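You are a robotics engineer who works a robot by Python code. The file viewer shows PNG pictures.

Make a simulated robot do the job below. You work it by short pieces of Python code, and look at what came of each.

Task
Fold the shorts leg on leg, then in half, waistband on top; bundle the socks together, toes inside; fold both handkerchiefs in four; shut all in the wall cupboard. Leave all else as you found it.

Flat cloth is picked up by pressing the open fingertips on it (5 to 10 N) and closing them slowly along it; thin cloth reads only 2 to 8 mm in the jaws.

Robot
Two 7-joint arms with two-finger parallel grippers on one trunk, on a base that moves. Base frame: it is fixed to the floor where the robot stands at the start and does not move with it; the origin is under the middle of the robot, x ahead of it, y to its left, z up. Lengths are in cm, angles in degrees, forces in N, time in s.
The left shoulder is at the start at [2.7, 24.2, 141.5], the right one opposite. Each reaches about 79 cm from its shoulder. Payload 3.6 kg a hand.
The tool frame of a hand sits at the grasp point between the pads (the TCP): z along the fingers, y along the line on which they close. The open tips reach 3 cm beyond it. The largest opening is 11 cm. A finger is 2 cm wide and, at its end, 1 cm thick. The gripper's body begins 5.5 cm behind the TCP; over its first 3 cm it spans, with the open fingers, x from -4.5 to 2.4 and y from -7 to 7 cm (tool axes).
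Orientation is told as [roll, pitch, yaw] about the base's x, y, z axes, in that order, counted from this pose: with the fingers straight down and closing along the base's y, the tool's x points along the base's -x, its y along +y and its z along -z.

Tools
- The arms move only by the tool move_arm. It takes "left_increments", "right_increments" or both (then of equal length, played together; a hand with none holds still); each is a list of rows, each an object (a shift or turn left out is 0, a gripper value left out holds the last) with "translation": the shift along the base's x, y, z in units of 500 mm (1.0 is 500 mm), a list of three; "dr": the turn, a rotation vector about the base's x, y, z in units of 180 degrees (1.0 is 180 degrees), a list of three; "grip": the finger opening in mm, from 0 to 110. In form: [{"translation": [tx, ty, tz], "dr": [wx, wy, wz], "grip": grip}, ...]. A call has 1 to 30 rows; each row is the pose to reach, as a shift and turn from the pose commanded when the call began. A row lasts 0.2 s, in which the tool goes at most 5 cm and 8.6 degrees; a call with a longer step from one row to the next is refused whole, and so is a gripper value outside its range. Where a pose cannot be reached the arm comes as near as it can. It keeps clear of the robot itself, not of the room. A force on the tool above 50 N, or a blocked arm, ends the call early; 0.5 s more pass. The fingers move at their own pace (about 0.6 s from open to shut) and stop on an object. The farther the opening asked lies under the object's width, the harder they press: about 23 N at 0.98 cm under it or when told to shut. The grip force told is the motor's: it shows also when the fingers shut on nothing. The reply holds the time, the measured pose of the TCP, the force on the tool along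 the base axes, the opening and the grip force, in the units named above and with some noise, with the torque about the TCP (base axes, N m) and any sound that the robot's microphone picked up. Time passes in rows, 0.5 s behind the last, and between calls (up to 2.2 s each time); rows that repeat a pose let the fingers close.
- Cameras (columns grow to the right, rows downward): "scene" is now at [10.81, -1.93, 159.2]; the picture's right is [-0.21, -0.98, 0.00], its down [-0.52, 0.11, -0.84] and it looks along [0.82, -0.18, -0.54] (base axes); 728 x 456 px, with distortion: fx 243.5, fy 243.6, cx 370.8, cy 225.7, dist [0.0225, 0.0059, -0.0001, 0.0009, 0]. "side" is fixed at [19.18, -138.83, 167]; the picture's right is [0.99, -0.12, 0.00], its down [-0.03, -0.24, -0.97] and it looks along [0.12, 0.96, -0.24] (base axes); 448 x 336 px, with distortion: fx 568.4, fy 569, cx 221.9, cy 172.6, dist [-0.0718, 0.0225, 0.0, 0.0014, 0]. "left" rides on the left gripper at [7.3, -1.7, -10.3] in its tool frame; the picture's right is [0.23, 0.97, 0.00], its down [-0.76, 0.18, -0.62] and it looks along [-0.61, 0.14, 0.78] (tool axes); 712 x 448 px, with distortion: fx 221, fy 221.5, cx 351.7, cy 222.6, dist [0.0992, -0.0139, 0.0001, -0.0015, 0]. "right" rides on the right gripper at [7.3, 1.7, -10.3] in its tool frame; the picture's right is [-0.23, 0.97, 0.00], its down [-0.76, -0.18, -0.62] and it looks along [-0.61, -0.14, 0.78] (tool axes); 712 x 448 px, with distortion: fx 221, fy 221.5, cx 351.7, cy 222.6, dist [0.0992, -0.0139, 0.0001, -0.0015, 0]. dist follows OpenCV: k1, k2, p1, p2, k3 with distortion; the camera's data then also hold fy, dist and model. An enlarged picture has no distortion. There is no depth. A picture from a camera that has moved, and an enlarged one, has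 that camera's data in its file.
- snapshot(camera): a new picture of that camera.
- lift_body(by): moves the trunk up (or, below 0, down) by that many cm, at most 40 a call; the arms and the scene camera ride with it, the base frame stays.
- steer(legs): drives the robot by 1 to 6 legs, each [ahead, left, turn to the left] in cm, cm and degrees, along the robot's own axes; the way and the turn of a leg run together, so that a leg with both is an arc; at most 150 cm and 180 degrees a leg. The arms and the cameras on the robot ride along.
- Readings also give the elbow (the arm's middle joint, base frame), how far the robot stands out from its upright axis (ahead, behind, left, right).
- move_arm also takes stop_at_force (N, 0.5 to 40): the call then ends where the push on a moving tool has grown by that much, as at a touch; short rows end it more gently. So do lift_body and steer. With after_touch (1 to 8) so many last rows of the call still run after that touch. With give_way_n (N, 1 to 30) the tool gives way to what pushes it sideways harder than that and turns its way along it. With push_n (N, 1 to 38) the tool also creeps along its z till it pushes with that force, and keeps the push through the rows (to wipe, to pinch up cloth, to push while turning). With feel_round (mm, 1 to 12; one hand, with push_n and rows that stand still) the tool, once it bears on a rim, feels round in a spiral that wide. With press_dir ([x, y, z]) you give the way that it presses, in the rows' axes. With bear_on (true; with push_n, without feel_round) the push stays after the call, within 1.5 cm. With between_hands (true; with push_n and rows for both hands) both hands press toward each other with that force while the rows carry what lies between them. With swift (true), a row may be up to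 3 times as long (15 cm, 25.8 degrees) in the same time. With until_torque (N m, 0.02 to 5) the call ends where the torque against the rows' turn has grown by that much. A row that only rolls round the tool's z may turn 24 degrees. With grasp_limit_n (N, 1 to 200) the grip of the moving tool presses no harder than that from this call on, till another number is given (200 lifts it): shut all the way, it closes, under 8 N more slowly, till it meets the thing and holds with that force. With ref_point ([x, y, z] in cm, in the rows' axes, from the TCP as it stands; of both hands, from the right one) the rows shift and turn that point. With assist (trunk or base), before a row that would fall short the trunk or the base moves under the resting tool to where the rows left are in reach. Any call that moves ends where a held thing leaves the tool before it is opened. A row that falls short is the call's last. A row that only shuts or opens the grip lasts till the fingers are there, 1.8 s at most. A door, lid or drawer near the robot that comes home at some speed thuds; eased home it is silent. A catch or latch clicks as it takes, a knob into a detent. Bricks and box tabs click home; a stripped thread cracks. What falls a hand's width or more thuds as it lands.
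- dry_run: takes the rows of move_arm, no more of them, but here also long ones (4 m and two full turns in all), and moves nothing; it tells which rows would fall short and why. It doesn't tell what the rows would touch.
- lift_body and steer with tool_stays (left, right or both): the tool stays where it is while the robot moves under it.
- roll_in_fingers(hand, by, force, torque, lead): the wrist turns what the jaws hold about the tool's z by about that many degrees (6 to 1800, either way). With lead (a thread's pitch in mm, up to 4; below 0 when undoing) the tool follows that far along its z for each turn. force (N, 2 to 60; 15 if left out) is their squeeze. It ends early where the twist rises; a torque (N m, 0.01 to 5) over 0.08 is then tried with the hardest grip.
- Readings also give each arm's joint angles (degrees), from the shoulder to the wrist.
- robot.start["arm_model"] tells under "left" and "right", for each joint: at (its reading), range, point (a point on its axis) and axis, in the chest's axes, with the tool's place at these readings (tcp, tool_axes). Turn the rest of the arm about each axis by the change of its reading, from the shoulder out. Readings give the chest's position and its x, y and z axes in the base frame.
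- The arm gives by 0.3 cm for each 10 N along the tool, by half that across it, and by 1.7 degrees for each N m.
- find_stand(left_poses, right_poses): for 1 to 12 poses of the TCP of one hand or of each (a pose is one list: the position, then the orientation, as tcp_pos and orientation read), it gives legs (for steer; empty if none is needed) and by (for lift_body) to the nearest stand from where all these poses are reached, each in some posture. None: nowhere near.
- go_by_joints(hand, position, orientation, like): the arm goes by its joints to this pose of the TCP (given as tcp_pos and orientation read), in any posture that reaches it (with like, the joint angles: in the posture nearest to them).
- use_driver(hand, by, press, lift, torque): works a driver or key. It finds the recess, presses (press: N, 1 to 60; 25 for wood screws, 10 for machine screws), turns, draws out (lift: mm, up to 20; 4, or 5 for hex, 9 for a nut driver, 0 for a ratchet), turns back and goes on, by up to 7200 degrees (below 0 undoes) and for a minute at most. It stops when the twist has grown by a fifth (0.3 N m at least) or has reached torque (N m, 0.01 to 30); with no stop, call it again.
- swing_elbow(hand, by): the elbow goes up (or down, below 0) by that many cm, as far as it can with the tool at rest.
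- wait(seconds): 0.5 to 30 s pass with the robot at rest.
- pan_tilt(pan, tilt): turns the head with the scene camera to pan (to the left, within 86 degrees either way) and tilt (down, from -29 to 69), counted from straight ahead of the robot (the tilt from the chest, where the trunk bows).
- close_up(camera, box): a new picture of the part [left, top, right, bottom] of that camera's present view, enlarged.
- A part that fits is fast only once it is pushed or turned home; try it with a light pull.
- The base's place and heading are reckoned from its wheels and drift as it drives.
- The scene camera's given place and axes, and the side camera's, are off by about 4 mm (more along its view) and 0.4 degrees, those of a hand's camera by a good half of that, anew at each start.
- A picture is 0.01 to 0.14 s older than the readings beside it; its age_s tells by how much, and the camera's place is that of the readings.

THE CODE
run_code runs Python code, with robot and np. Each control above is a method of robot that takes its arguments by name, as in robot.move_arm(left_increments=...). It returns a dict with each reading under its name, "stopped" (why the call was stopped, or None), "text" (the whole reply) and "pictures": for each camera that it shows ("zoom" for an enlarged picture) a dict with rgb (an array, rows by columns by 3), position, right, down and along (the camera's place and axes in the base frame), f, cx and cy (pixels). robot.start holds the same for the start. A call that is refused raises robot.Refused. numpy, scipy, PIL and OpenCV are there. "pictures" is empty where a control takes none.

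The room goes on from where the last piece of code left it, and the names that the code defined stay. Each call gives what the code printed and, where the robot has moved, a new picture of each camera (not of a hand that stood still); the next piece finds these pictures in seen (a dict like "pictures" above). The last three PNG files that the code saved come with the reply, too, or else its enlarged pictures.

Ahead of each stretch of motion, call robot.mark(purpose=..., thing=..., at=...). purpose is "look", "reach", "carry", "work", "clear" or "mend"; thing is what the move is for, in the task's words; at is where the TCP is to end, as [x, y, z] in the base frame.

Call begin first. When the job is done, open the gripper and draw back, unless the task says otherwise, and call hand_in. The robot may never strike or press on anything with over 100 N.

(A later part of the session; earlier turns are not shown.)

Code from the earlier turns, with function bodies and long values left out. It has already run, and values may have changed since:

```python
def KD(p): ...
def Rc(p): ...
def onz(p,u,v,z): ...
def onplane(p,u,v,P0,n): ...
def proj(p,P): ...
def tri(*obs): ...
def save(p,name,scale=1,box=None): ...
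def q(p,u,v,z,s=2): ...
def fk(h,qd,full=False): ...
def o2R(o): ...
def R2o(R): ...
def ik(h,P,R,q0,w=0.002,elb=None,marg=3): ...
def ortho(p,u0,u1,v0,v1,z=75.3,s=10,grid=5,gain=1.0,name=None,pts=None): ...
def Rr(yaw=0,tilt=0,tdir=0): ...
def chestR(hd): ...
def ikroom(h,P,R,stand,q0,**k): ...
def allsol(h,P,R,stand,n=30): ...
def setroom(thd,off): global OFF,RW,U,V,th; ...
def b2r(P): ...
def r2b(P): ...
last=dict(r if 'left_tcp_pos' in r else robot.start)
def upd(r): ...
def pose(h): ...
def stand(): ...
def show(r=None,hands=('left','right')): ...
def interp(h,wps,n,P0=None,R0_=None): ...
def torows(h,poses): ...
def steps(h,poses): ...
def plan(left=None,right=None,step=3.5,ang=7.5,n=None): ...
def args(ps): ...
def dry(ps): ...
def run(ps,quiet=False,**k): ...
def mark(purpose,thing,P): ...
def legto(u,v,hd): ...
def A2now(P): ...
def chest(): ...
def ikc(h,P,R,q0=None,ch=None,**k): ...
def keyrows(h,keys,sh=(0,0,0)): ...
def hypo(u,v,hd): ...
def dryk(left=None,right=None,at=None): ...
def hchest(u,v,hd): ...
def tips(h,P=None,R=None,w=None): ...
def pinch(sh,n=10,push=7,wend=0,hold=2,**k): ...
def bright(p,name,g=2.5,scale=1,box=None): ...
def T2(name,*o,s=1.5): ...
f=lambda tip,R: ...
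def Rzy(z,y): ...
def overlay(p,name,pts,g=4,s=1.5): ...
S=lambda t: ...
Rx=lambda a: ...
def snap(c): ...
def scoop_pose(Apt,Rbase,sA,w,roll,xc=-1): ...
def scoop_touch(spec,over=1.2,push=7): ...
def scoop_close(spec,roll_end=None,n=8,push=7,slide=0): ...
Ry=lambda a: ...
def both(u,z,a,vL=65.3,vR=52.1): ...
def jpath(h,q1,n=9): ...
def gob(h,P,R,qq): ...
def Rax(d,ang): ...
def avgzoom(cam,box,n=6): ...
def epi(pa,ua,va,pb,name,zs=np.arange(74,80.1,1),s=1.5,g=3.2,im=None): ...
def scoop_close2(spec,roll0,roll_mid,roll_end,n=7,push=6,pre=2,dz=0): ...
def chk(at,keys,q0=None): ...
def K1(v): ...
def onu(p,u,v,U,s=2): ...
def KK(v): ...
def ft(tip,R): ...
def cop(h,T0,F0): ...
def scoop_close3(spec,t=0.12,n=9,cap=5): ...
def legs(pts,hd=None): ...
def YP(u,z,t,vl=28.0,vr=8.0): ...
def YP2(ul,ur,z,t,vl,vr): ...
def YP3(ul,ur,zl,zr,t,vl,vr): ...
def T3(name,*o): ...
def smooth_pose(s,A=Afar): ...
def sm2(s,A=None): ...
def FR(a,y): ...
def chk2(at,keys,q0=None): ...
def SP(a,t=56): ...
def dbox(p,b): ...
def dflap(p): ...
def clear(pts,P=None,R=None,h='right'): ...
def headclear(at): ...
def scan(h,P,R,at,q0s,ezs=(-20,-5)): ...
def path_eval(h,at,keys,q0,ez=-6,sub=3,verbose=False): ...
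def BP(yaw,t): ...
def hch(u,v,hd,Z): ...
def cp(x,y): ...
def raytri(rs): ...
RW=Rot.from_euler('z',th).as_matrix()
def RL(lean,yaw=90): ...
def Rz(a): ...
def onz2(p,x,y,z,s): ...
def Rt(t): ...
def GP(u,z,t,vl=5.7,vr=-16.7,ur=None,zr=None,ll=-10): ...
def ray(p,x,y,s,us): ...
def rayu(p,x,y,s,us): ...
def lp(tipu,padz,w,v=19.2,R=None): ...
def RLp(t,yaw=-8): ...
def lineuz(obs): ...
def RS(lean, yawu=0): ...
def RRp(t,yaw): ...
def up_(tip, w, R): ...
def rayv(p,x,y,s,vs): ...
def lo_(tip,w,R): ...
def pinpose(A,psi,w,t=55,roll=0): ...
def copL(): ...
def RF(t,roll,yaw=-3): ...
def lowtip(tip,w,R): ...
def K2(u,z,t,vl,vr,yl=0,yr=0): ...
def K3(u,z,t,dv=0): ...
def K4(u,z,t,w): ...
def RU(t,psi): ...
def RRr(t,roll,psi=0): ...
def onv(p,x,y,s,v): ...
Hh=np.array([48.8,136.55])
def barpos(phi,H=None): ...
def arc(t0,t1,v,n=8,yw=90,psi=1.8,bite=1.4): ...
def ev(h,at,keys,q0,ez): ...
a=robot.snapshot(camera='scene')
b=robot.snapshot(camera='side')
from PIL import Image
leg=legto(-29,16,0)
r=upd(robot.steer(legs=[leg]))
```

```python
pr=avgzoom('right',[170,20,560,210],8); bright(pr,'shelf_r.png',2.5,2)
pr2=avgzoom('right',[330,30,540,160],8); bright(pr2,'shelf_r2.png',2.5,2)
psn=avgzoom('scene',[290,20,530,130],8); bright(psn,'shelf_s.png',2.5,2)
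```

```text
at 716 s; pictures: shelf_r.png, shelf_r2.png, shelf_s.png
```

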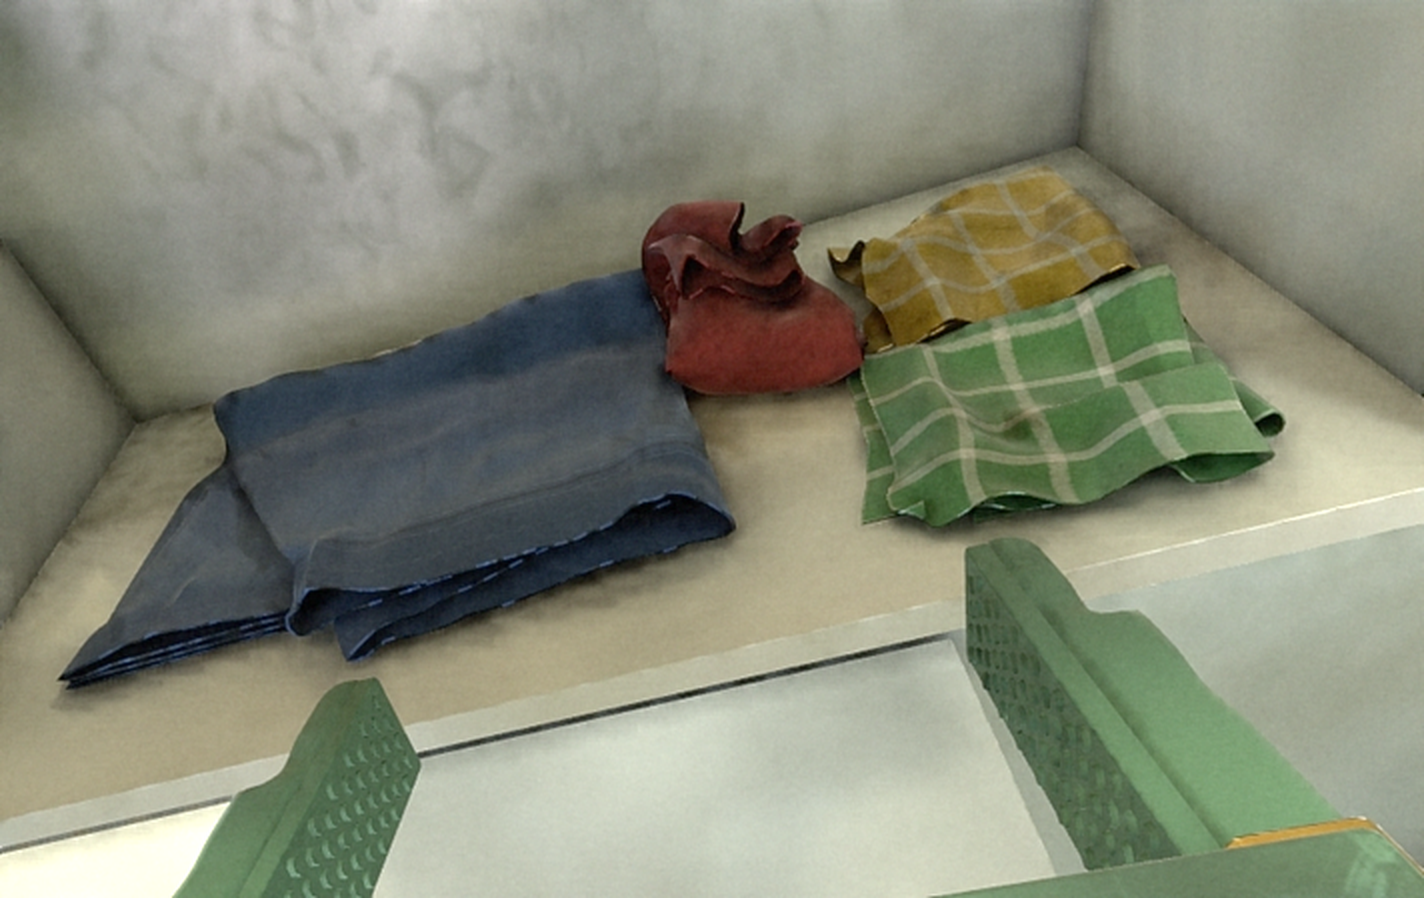

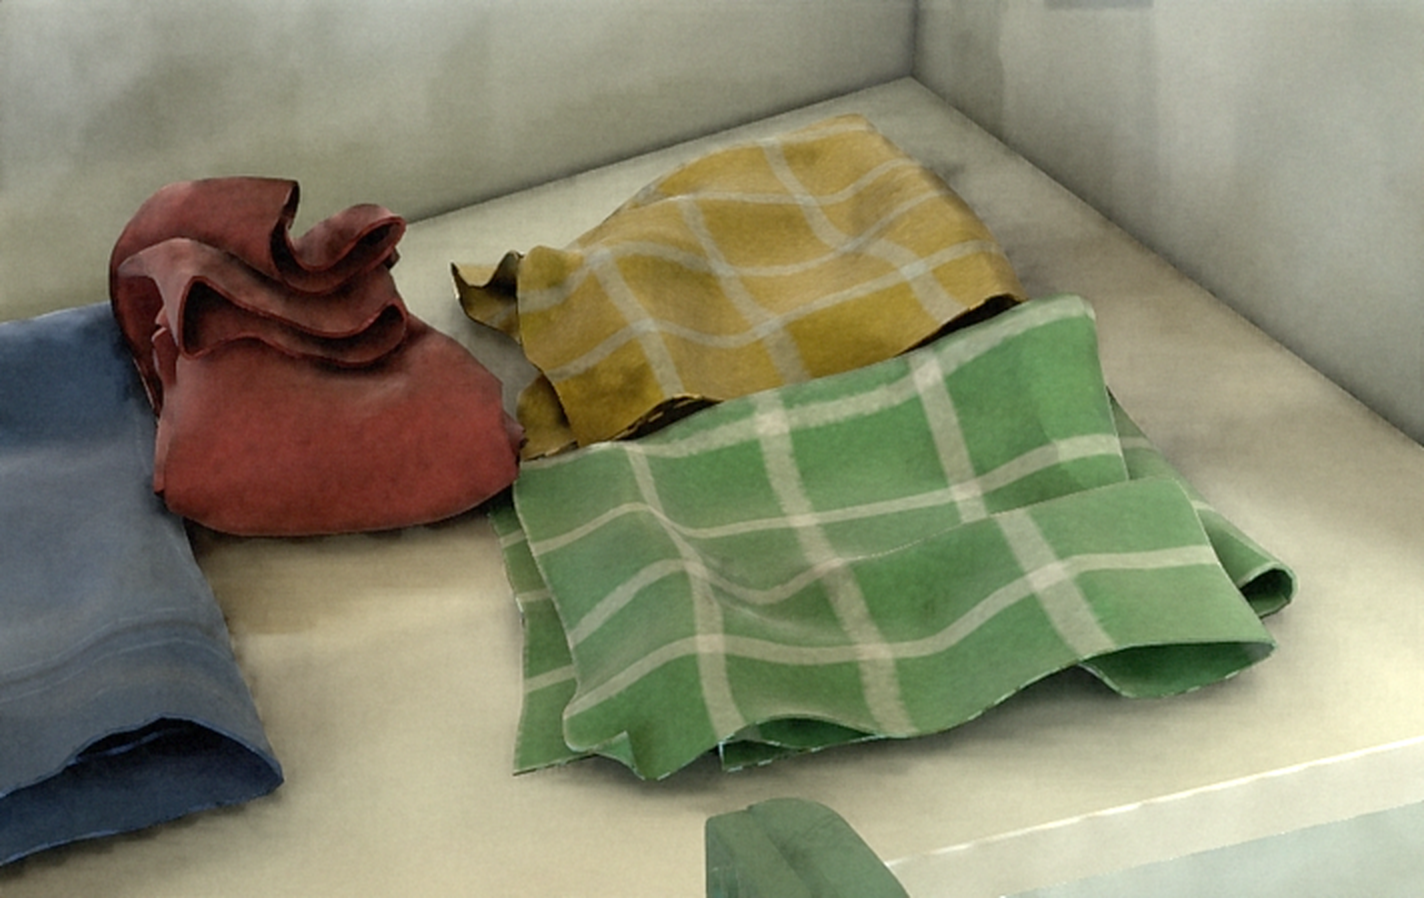

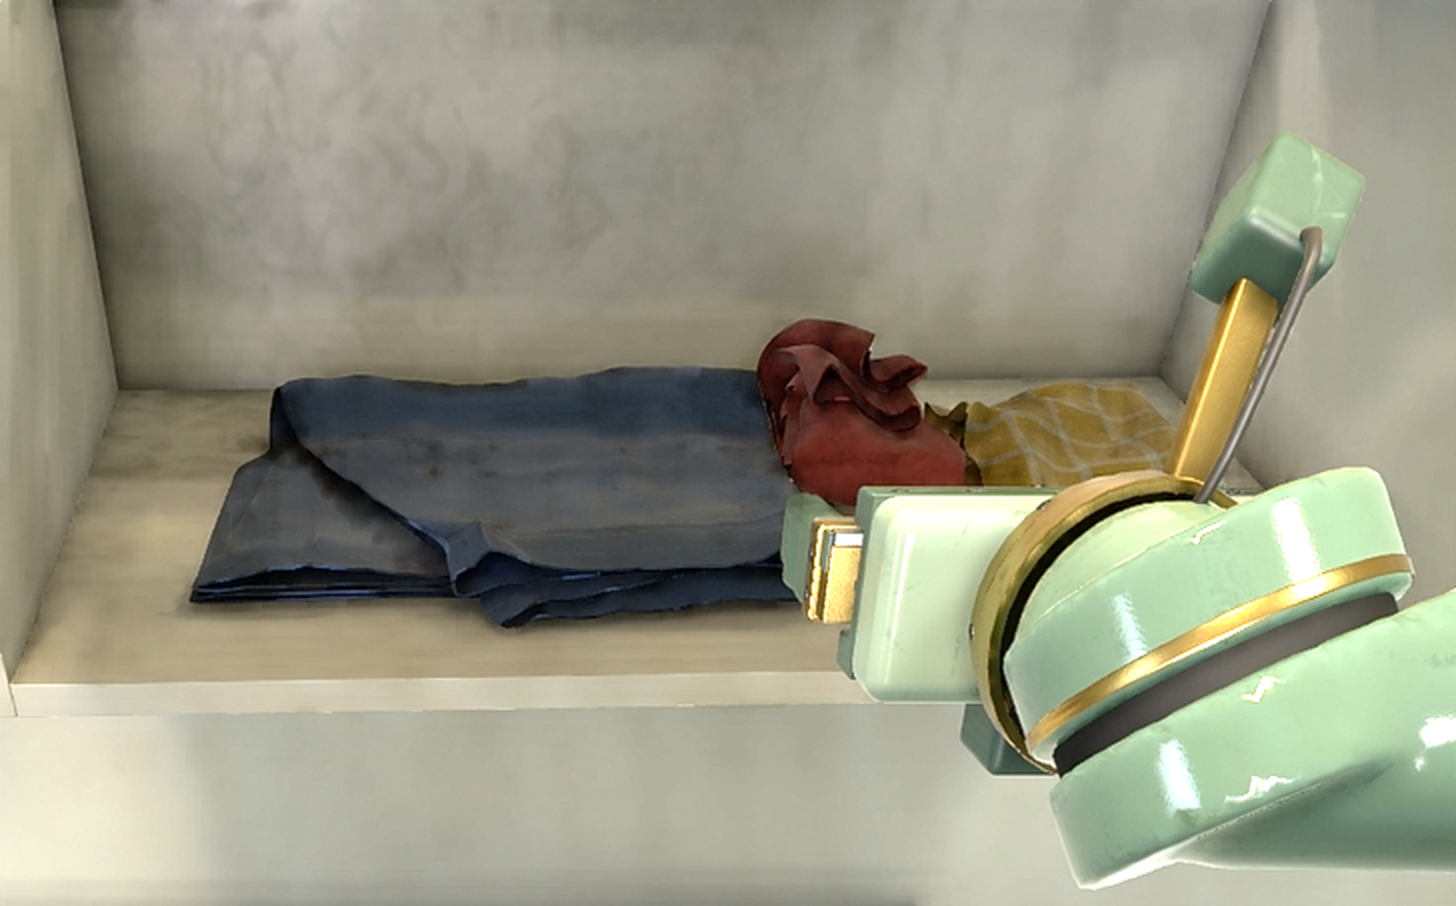

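```python
mark('look','wall cupboard',pose('right')[0])
r=upd(robot.pan_tilt(pan=-8,tilt=18)); show(r,())
ps1=avgzoom('scene',[230,90,520,271],6); bright(ps1,'flap_s.png',1.6,2)
print(b2r(ps1['position']))
pts=np.array([[26.3,-2,149.1],[26.3,13.5,149.1],[22.4,5,146.7],[50.2,5,110.3],[50.2,36.6,110.3],[50.2,-24.9,110.3]])
print(proj(ps1,r2b(pts))*2)
pd1=avgzoom('side',[110,80,310,230],6); bright(pd1,'flap_d.png',1.3,2)
print(pd1['rgb'].shape)
```

```text
stand [-28.94  15.93   0.05 126.26] t 717.5
[-14.6   14.87 146.17]
[[1048.34  181.86]
 [ 567.87  176.66]
 [ 866.61  257.86]
 [ 721.27  907.59]
 [ 167.56  945.53]
 [1190.21  875.47]]
(333, 448, 3)
at 718 s; pictures: scene, side, flap_s.png, flap_d.png
```

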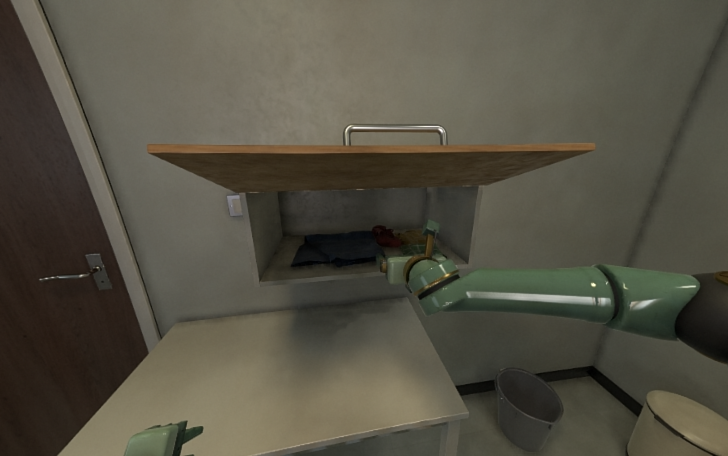

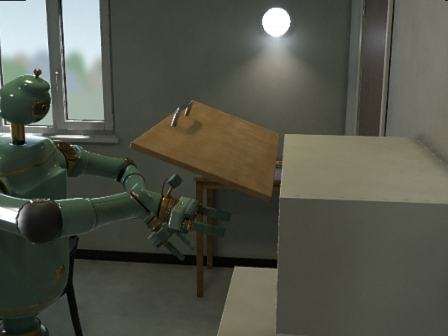

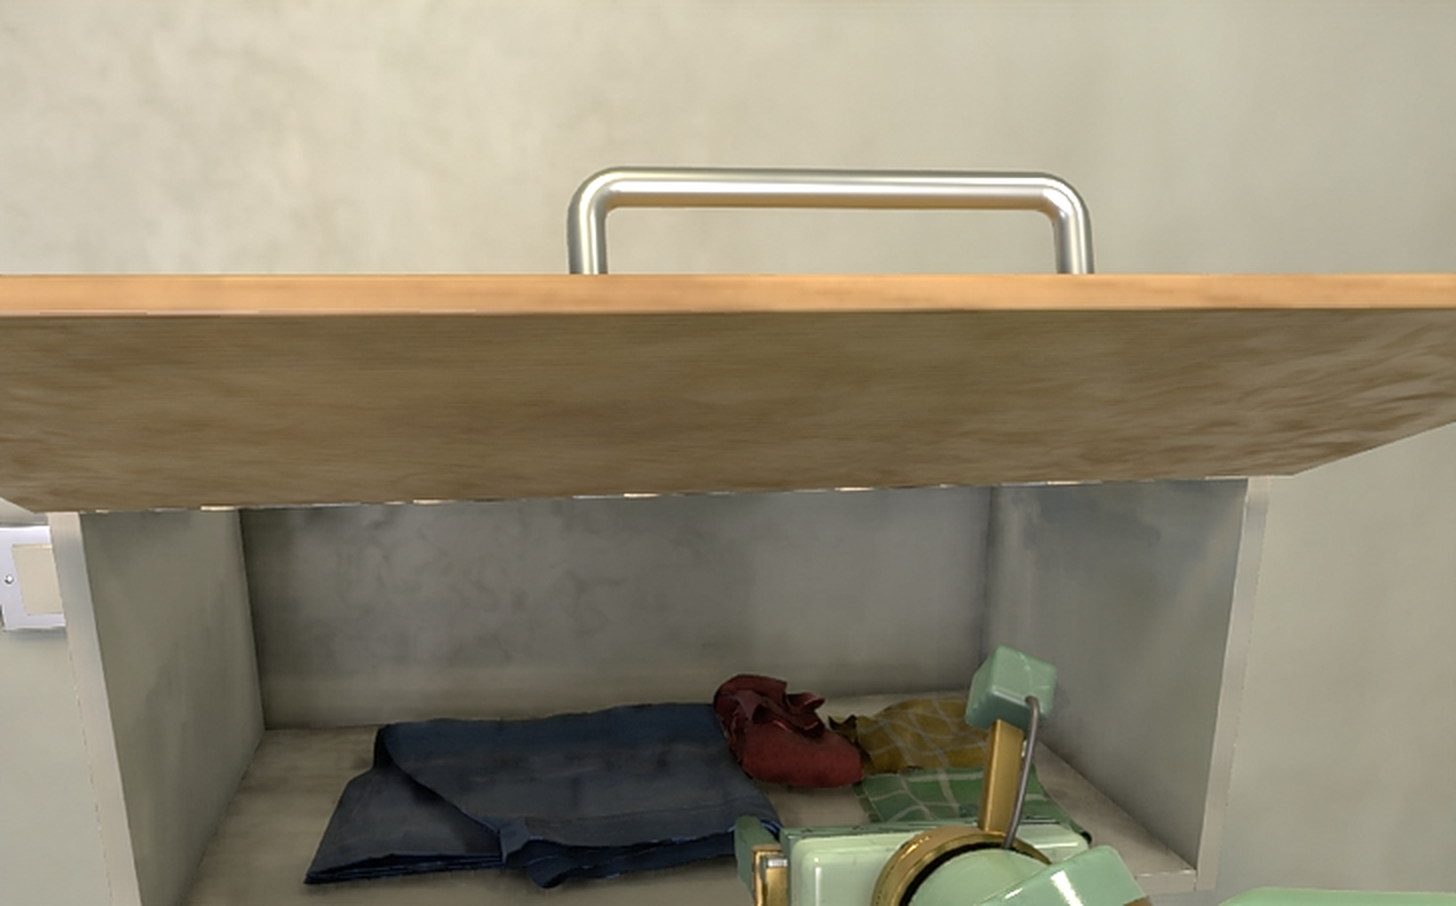

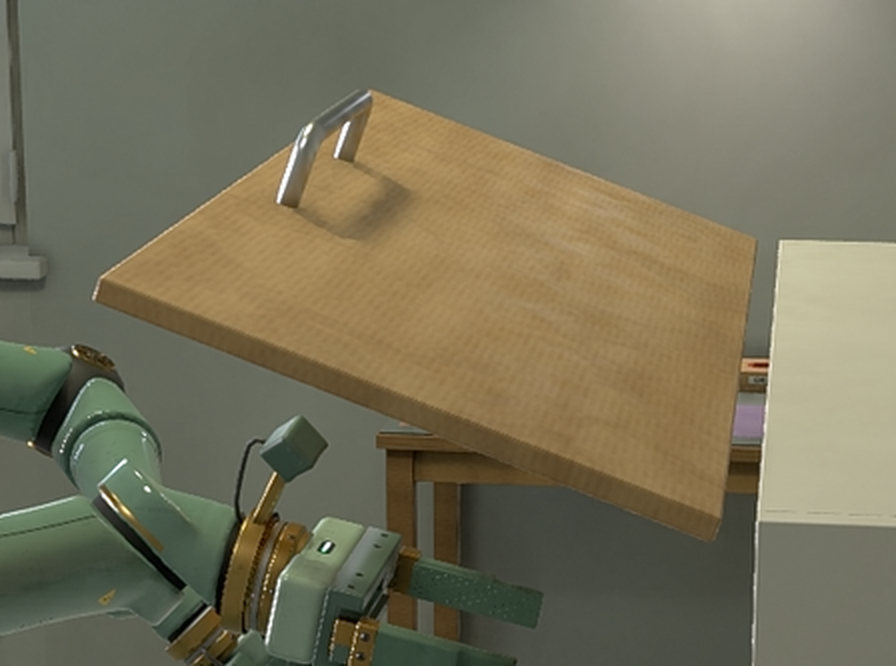

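```python
keys=[ft([29,2,120],RRr(62,-50)), ft([20,2.5,127],RRr(46,-15)), ft([15.5,3.2,142],RRr(46,0,1.8)), ft([18.3,3.8,154.5],RRr(48,0,1.8)), ft([22.5,4,152.6],RRr(48,0,1.8))]
fr=[.2,.42,.65,.88,1]; gr=[85,60,35,30,30]
ps=plan(right=[(a,)+k+(g,) for a,k,g in zip(fr,keys,gr)],step=4.2,ang=8)
def flapdist(P,phi=110.9,H=None):
    H=Hh if H is None else H; a=np.radians(phi)
    er=np.array([-np.sin(a),-np.cos(a)]); en=np.array([-np.cos(a),np.sin(a)])
    d=P[:,[0,2]]-H; s=d@er; n=d@en
    ds=np.maximum(np.maximum(-s,s-28.4),0); dn=np.maximum(np.maximum(n-0.05,-1.5-n),0)
    return np.hypot(ds,dn)
def handpts(w):
    pts=[]
    for sy in (-1,1):
        for x in (-1,1):
            for z in np.linspace(-5.5,3,9):
                pts+= [[x,sy*w/2,z],[x,sy*(w/2+(1 if z>0 else 1.8)),z]]
    for x in (-4.5,2.4):
        for y in np.linspace(-7,7,8):
            for z in (-5.5,-8.5,-12): pts.append([x,y,z])
    for dx in (-2,3.5):
        for dy in (-2.2,2.2):
            for dz in (-4,2): pts.append([7.3+dx,1.7+dy,-10.3+dz])
    for a in np.linspace(0,2*np.pi,12):
        for z in (-13,-18,-23): pts.append([6.5*np.cos(a),6.5*np.sin(a),z])
    return np.array(pts)
for p in ps['right']:
    P,R=p[0],p[1]; g=p[2] if len(p)>2 else None
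    W=P+handpts((g or 98)/10)@R.T
    print(np.round(P,1),g,round(flapdist(W).min(),1))
dry(ps)
```

```text
[ 33.4   0.8 121.6] 85 8.3
[ 32.2   1.  121.5] 85 8.5
[ 31.    1.3 121.5] 85 8.8
[ 29.7   1.5 121.4] 85 9.2
[ 28.3   1.8 121.4] 85 9.6
[ 26.8   2.  121.4] 85 10.1
[ 25.3   2.1 121.6] 81.94360153893761 10.7
[ 23.6   2.2 122.5] 77.4357890750209 11.0
[ 21.8   2.3 123.9] 72.79461279461279 10.1
[ 20.2   2.4 125.7] 68.0443206643481 8.9
[ 18.7   2.4 127.8] 63.20916065086162 7.7
[ 17.4   2.5 129.8] 58.38671199379734 6.8
[ 16.3   2.7 132.3] 53.66900149985974 5.8
[ 15.2   2.8 135.2] 48.93969415231419 5.5
[ 14.2   2.9 138.4] 44.22198365837657 6.2
[ 13.6   3.  141.4] 39.53906372526281 5.4
[ 13.3   3.1 144.1] 34.98282561203776 4.5
[ 13.5   3.2 146.9] 34.074074074074076 4.5
[ 13.8   3.4 149.8] 33.1861968726047 5.3
[ 14.3   3.5 152.5] 32.32383274907281 6.8
[ 14.9   3.6 154.7] 31.491620444921573 7.9
[ 15.5   3.7 156.1] 30.694198701594182 8.3
[ 16.1   3.7 156.5] 30.0 8.1
[ 17.    3.8 156.4] 30.0 7.5
[ 18.    3.9 156.1] 30.0 6.6
[ 19.2   3.9 155.5] 30.0 5.5
[ 20.3   3.9 154.6] 30.0 4.3
DRY 27 every row is in reach
at 718 s; pictures: scene, side
```

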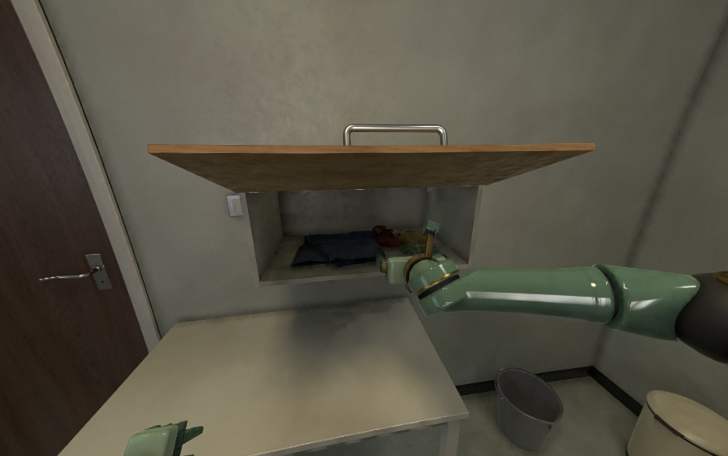

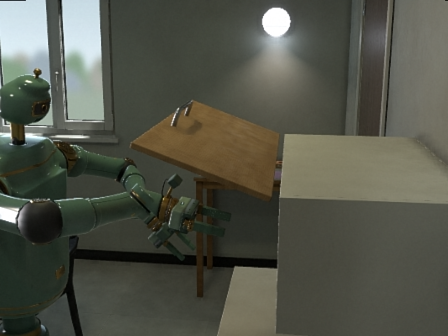

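```python
mark('reach','wall cupboard handle',keys[-1][0])
r=run(ps)
ph=avgzoom('right',[230,80,510,260],6); bright(ph,'bar_h.png',1.6,2)
pd2=avgzoom('side',[130,60,230,135],6); bright(pd2,'bar_d.png',1.3,3)
ps2=avgzoom('scene',[310,50,500,169],6); bright(ps2,'bar_s.png',1.4,2)
bp=barpos(110.9)
pts=np.array([[bp[0],v,bp[1]] for v in (-2,4,12)])
print(proj(ph,r2b(pts))*2, proj(ps2,r2b(pts))*2)
```

```text
> right joints allow a turn about the tool's z of: [190.0, -190.0]
right P [ 20.27   3.93 154.61] z [ 0.74  0.02 -0.67] y [-0.67 -0.02 -0.74] w 3.15 gf 0.1 F [ 0.06  0.22 -0.3 ] 
   q [139.8, 20.0, -73.8, 70.7, 128.6, -128.0, 4.2] elb [ -3.05 -16.03 148.  ]
stand [-28.94  15.93   0.05 126.27] t 723.4
[[537.27 -61.37]
 [630.06 360.33]
 [708.55 717.07]] [[988.84 581.77]
 [713.32 578.83]
 [328.07 574.71]]
at 723 s; pictures: scene, right, side, bar_h.png, bar_d.png, bar_s.png
```

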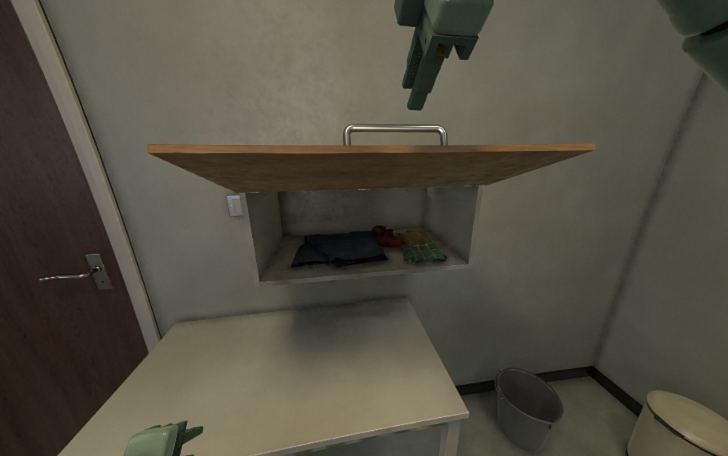

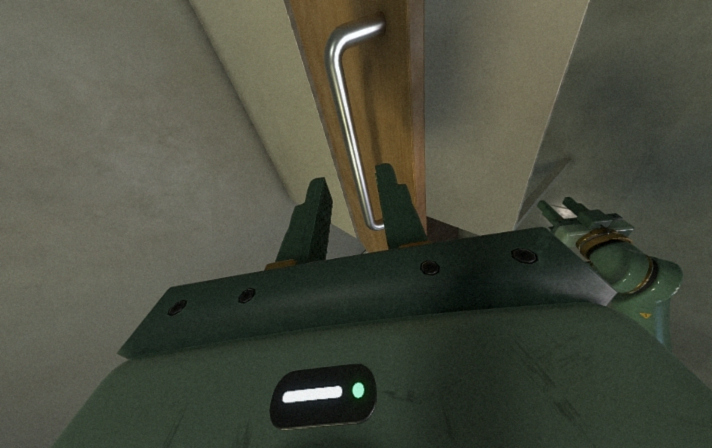

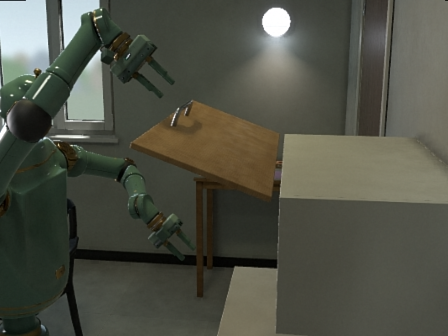

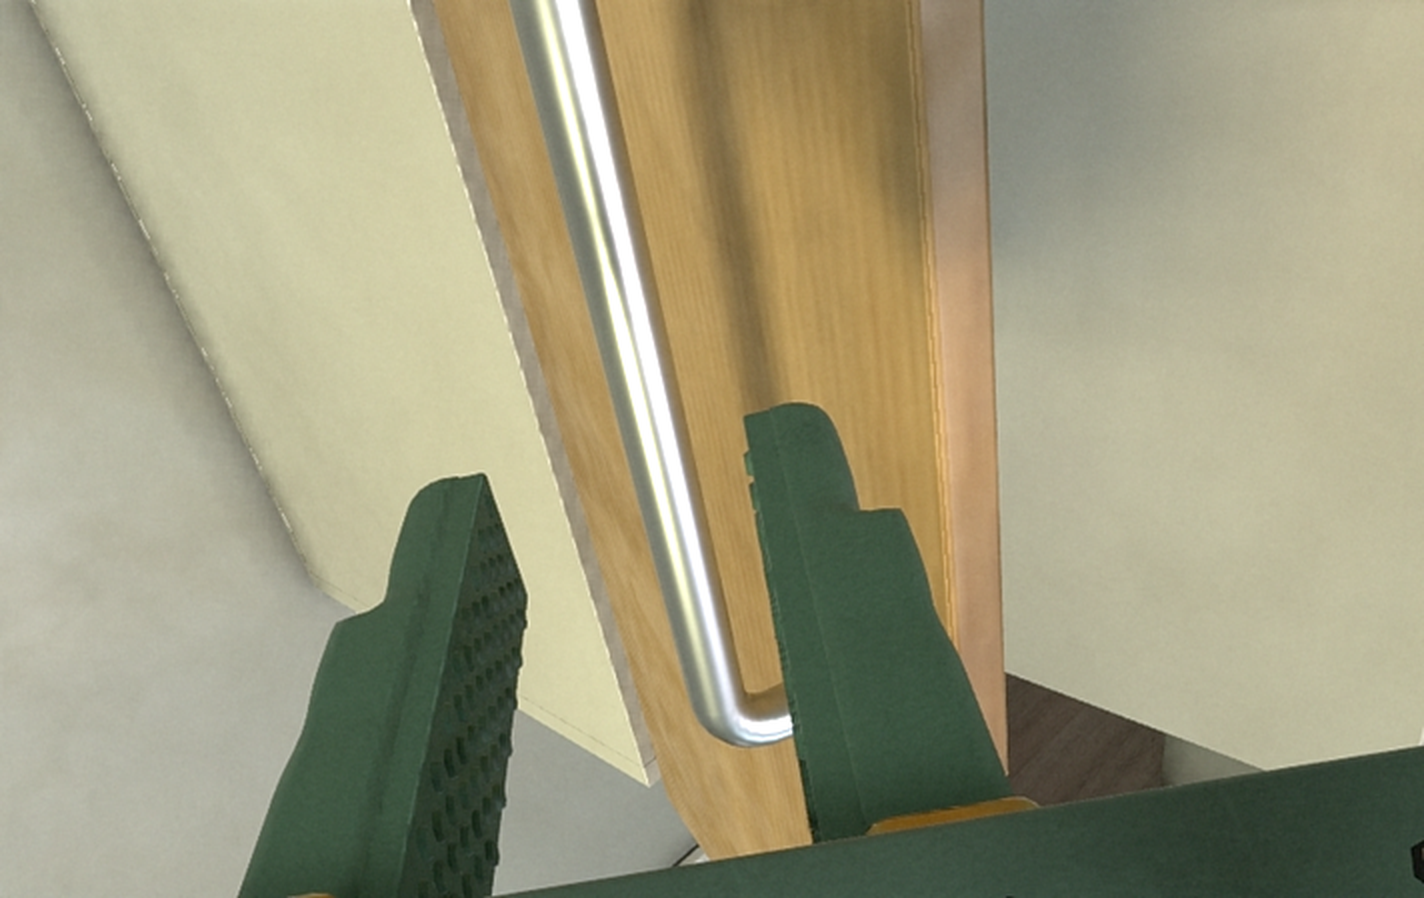

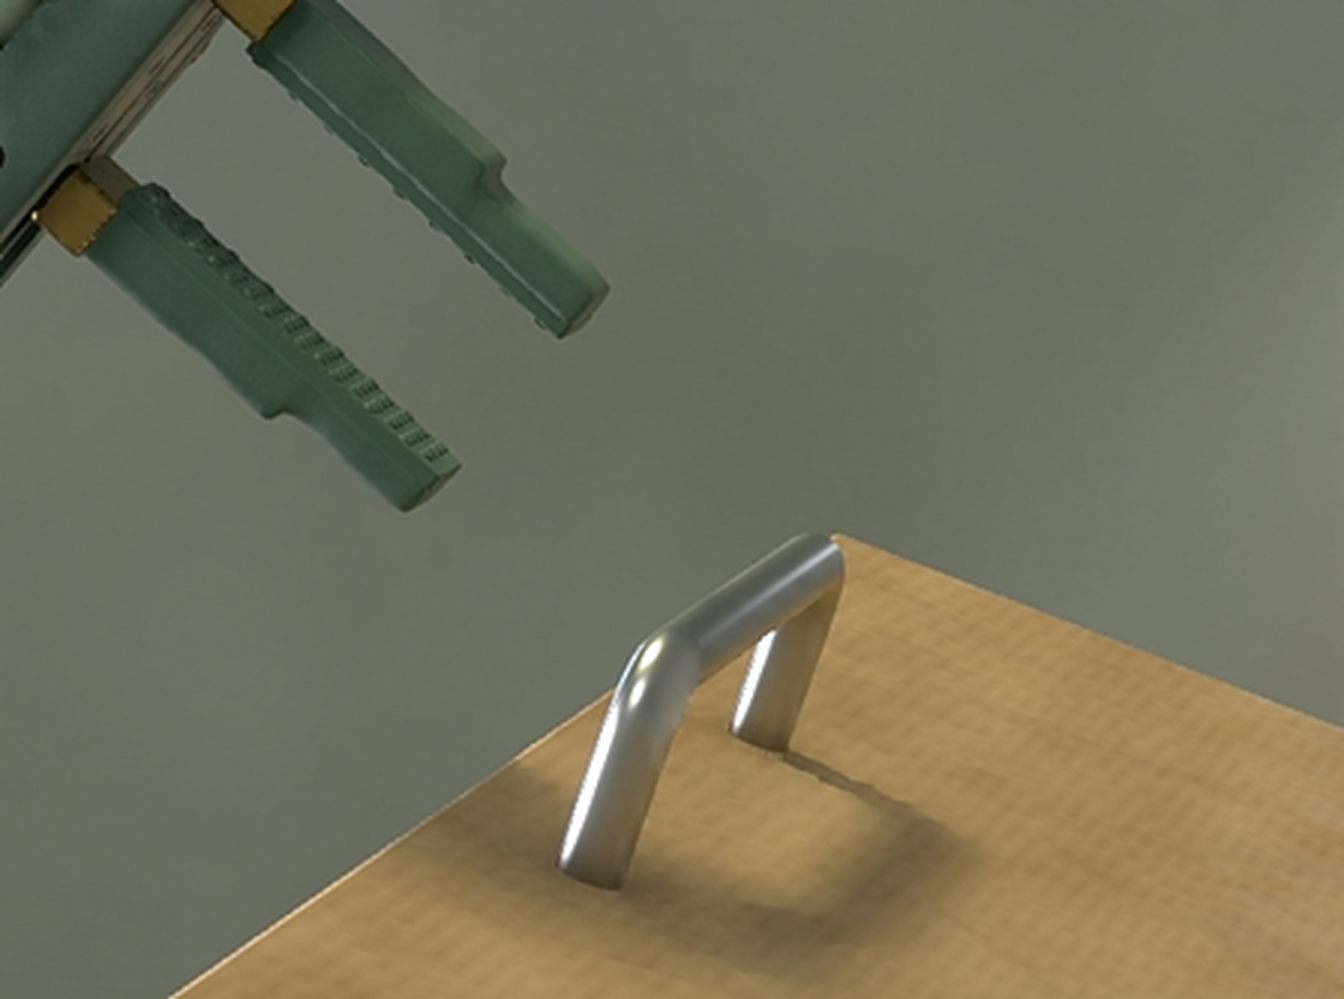

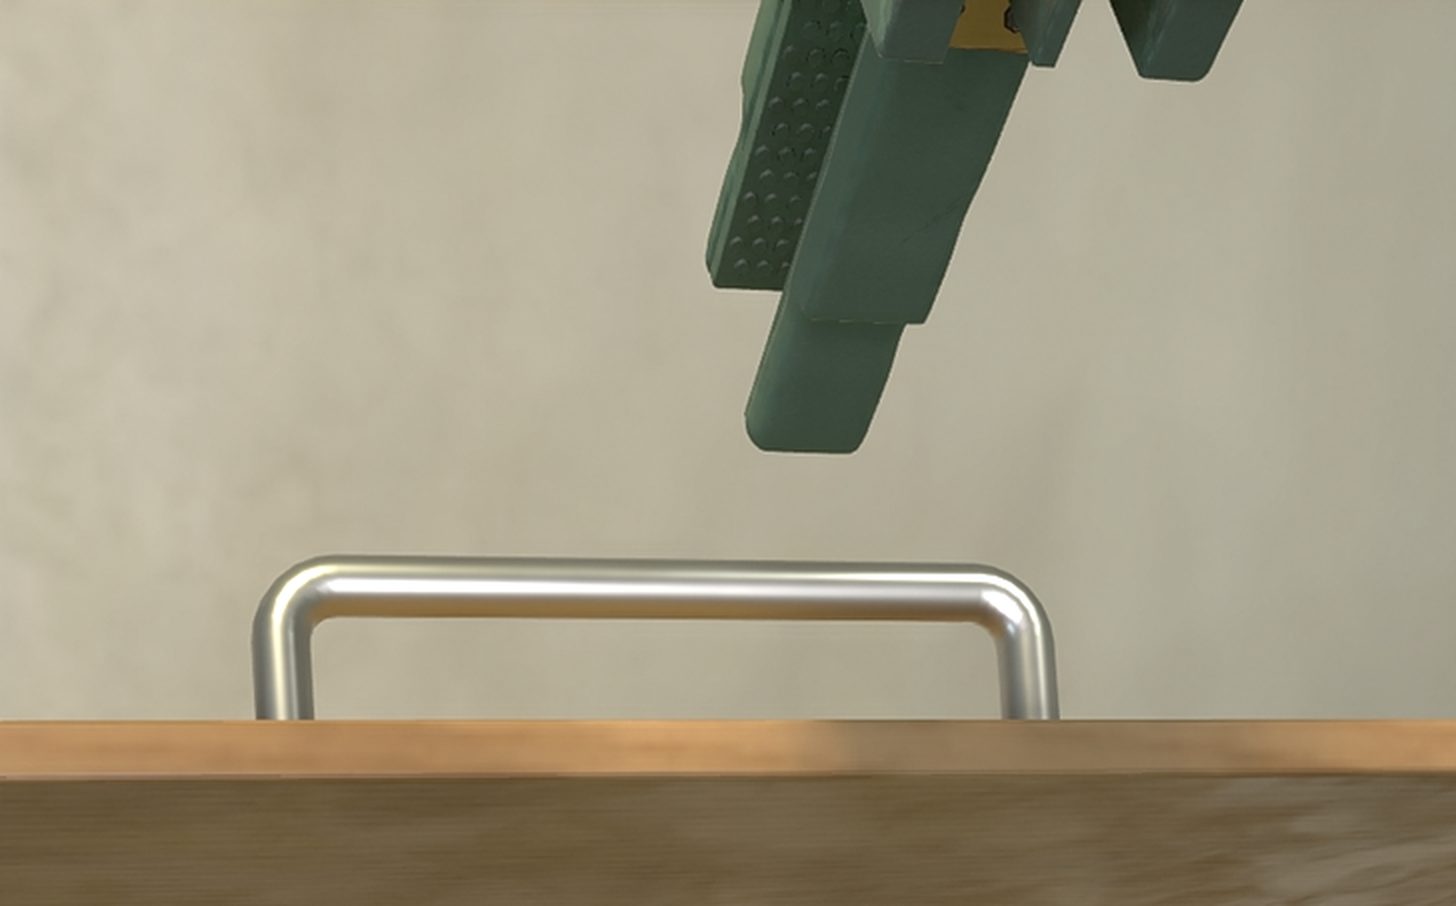

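```python
P,R=pose('right'); w=3.15
tipL=P+R@np.array([0,w/2,3]); tipU=P+R@np.array([0,-w/2,3])
print(tipL,tipU)
print('scene pred', proj(ps2,r2b(np.array([tipU+R@[-1,0,0],tipU+R@[1,0,0],tipL+R@[-1,.5,0],tipL+R@[1,.5,0]])))*2)
print('tri',lineuz([(ph,637,360,2),(ps2,713,589,2)]))
print('hand pred', proj(ph,r2b(np.array([tipU+R@[1,0,0],tipU+R@[-1,0,0],tipL+R@[1,0,0]])))*2)
print('side pred', proj(pd2,r2b(np.array([tipU,tipL])))*3)
a=onv(pd2,570,325,3,tipU[1]); b=onv(pd2,445,478,3,tipL[1]); c=onv(pd2,731,615,3,4.0)
print(a,b,c, c-(a+b)/2, (tipU+tipL)/2+c-(a+b)/2)
print(onv(ps2,713,589,2,4.0))
```

```text
[ 21.44   3.97 151.43] [ 23.55   4.02 153.77]
scene pred [[709.02 293.8 ]
 [812.26 297.92]
 [742.29 435.51]
 [849.65 438.47]]
tri (array([ 26.34, 148.87]), array([ 0., -0.]))
hand pred [[489.37 478.77]
 [532.41 605.53]
 [731.07 426.82]]
side pred [[649.05 364.28]
 [536.59 492.28]]
[ 22.09   4.02 154.49] [ 19.73   3.97 151.7 ] [ 24.96   4.   149.22] [ 4.05  0.01 -3.87] [ 26.54   4.   148.73]
[ 26.32   4.   148.87]
at 723 s; pictures: none, as the robot has not moved
```

```python
Hh=np.array([48.9,136.3]); print(barpos(110.9))
def barpose(phi,v=4.0,bite=1.3,H=None):
    s=1-phi/110.9; b=barpos(phi,H); R=Rz(1.8)@BP(90,48+50*s)
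    return np.array([b[0],v,b[1]])-(3-bite)*R[:,2],R
G=barpose(110.9); print(G[0], flapdist(G[0]+handpts(2.5)@G[1].T).min())
for ph_ in (100,80,60,40,20,0):
    g=barpose(ph_); print(ph_,g[0],round(flapdist(g[0]+handpts(1.2)@g[1].T,ph_).min(),2))
t=dryk(right=[G]+[barpose(p) for p in (100,85,70,55,40,25,12,0)])
if 'every row' in t:
    ps=plan(right=[(.5,G[0]-3*G[1][:,2],G[1],27),(1,G[0],G[1],25)],n=5)
    mark('reach','wall cupboard handle',G[0])
    r=run(ps)
    F0=np.array(last['right_ft_force'])@RW
    if not r['stopped'] and np.linalg.norm(F0)<3:
        r=run({'right':[(G[0],G[1],0)]},grasp_limit_n=20)
    pd2=avgzoom('side',[130,60,230,135],4); bright(pd2,'bar_d.png',1.3,3)
```

```text
[ 26.38 148.81]
[ 25.12   3.96 149.94] 1.0217482443850334
100 [ 23.07   3.96 145.35] 1.58
80 [ 21.65   3.95 136.27] 1.53
60 [ 23.39   3.95 127.27] 1.55
40 [ 28.04   3.95 119.41] 1.65
20 [ 35.05   3.95 113.62] 1.82
0 [ 43.57   3.95 110.56] 2.06
None every row is in reach
  > right joints allow a turn about the tool's z of: [200.0, -190.0]
right P [ 25.17   3.96 149.95] z [ 0.74  0.02 -0.67] y [-0.67 -0.02 -0.74] w 2.66 gf 0.0 F [ 0.11  1.04 -0.2 ] 
   q [131.4, 20.4, -72.8, 72.3, 118.1, -121.3, -0.2] elb [ -0.16 -16.3  144.8 ]
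stand [-28.94  15.93   0.05 126.27] t 724.7
  > right joints allow a turn about the tool's z of: [200.0, -190.0]
right P [ 25.08   3.96 149.89] z [ 0.74  0.03 -0.67] y [-0.67 -0.02 -0.75] w 1.19 gf 19.2 F [0.17 1.76 0.  ] 
   q [131.2, 20.8, -72.6, 73.1, 117.8, -120.8, -0.1] elb [ -0.12 -16.48 144.6 ]
stand [-28.95  15.94   0.05 126.27] t 725.5
at 726 s; pictures: scene, right, side, bar_d.png
```

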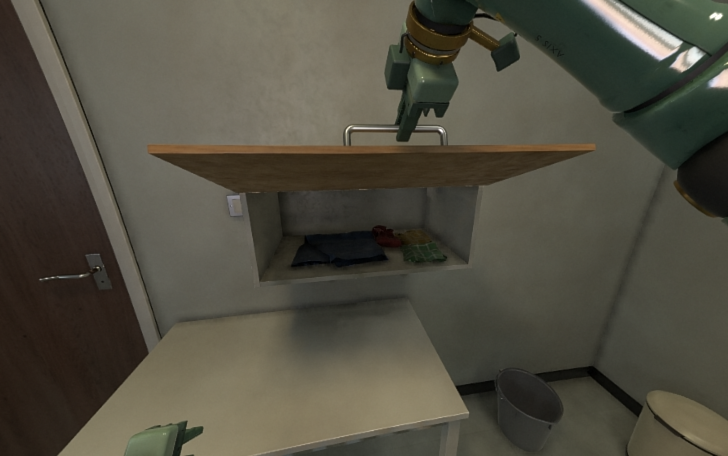

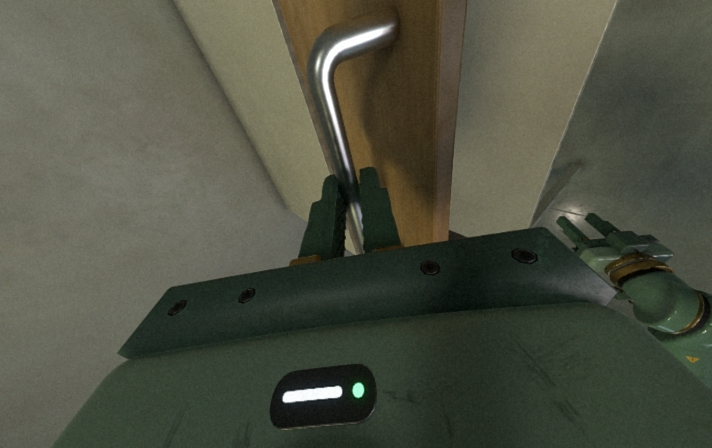

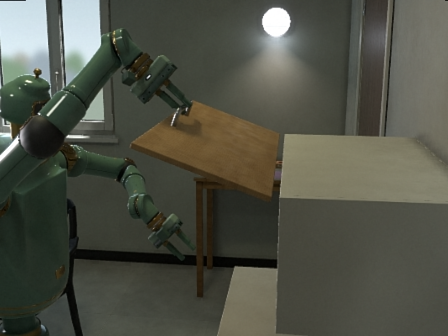

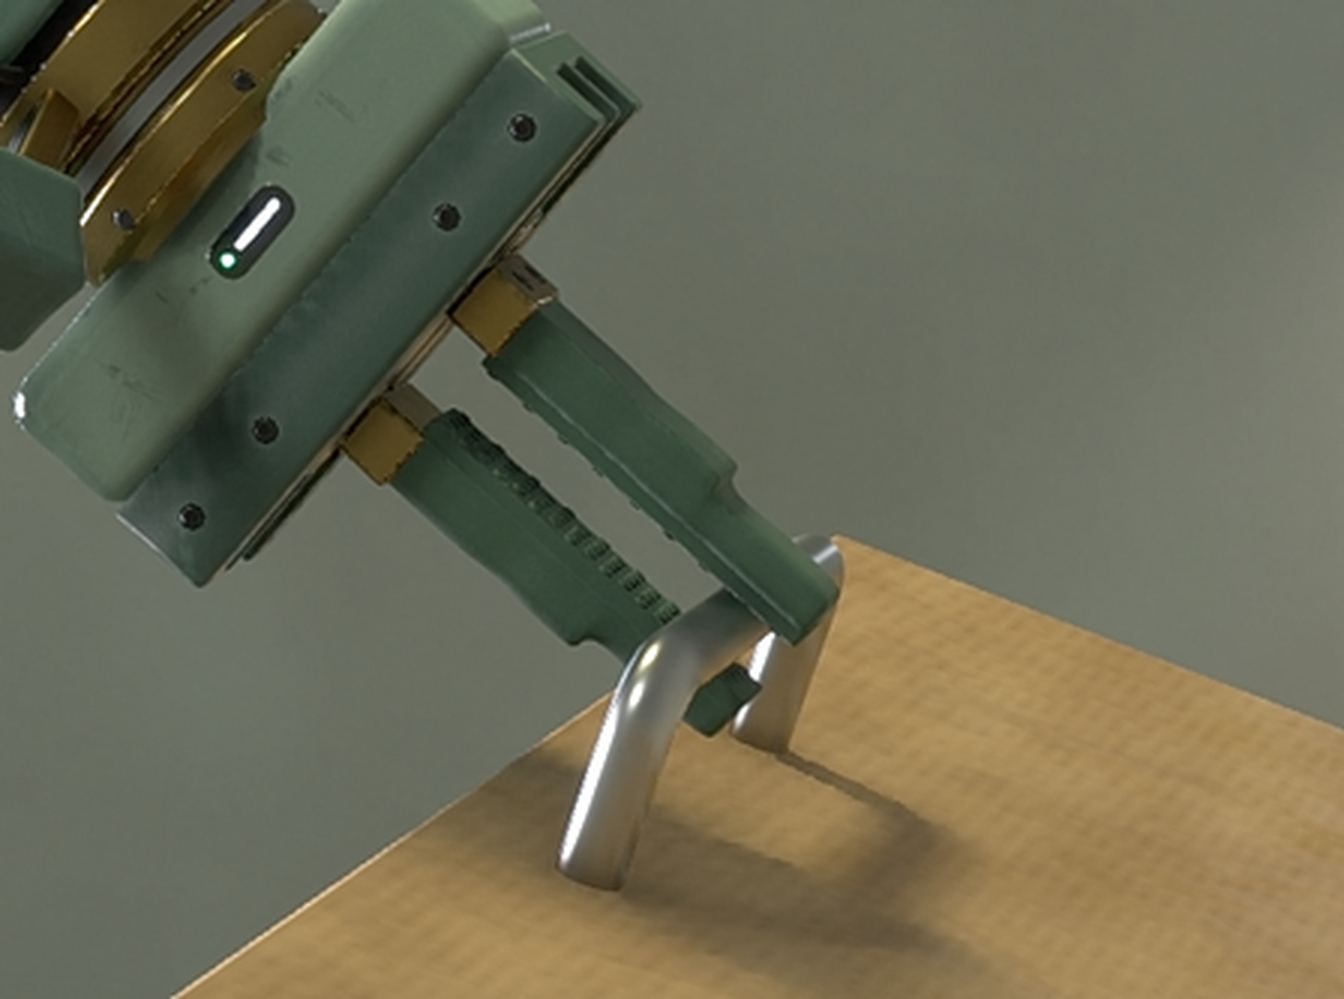

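```python
def arcrows(p0,p1,n,ease=.35):
    out=[]
    for i in range(1,n+1):
        t=i/n; t=(1-ease)*t+ease*(3*t*t-2*t**3)
        out.append(barpose(p0+(p1-p0)*t)+(None,))
    return out
def report(phi):
    F=np.array(last['right_ft_force'])@RW
    b=barpos(phi)-Hh; er=b/np.linalg.norm(b); et=np.array([-er[1],er[0]])
    P,R=pose('right')
    print('phi',phi,'Frad',round(F[[0,2]]@er,1),'Ftan',round(F[[0,2]]@et,1),'Fv',round(F[1],1),'err',P-barpose(phi)[0])
ps={'right':arcrows(110.9,58,13)}
mark('work','wall cupboard flap',barpose(0)[0])
r=run(ps); report(58)
ph=avgzoom('right',[260,120,440,233],4); bright(ph,'bar_h.png',1.6,1)
pd2=avgzoom('side',[130,110,330,260],4); bright(pd2,'bar_d.png',1.3,2)
```

```text
> right joints allow a turn about the tool's z of: [220.0, -230.0]
right P [ 23.8    4.04 126.57] z [ 0.95  0.03 -0.3 ] y [-0.3  -0.01 -0.95] w 1.19 gf 19.1 F [5.09 1.59 6.8 ] 
   q [103.3, 38.6, -86.0, 126.5, 62.1, -106.3, 29.5] elb [  1.95 -25.17 130.09]
stand [-28.95  15.94   0.05 126.27] t 728.6
phi 58 Frad -7.4 Ftan -4.2 Fv 1.6 err [0.07 0.09 0.16]
at 729 s; pictures: scene, right, side, bar_h.png, bar_d.png
```

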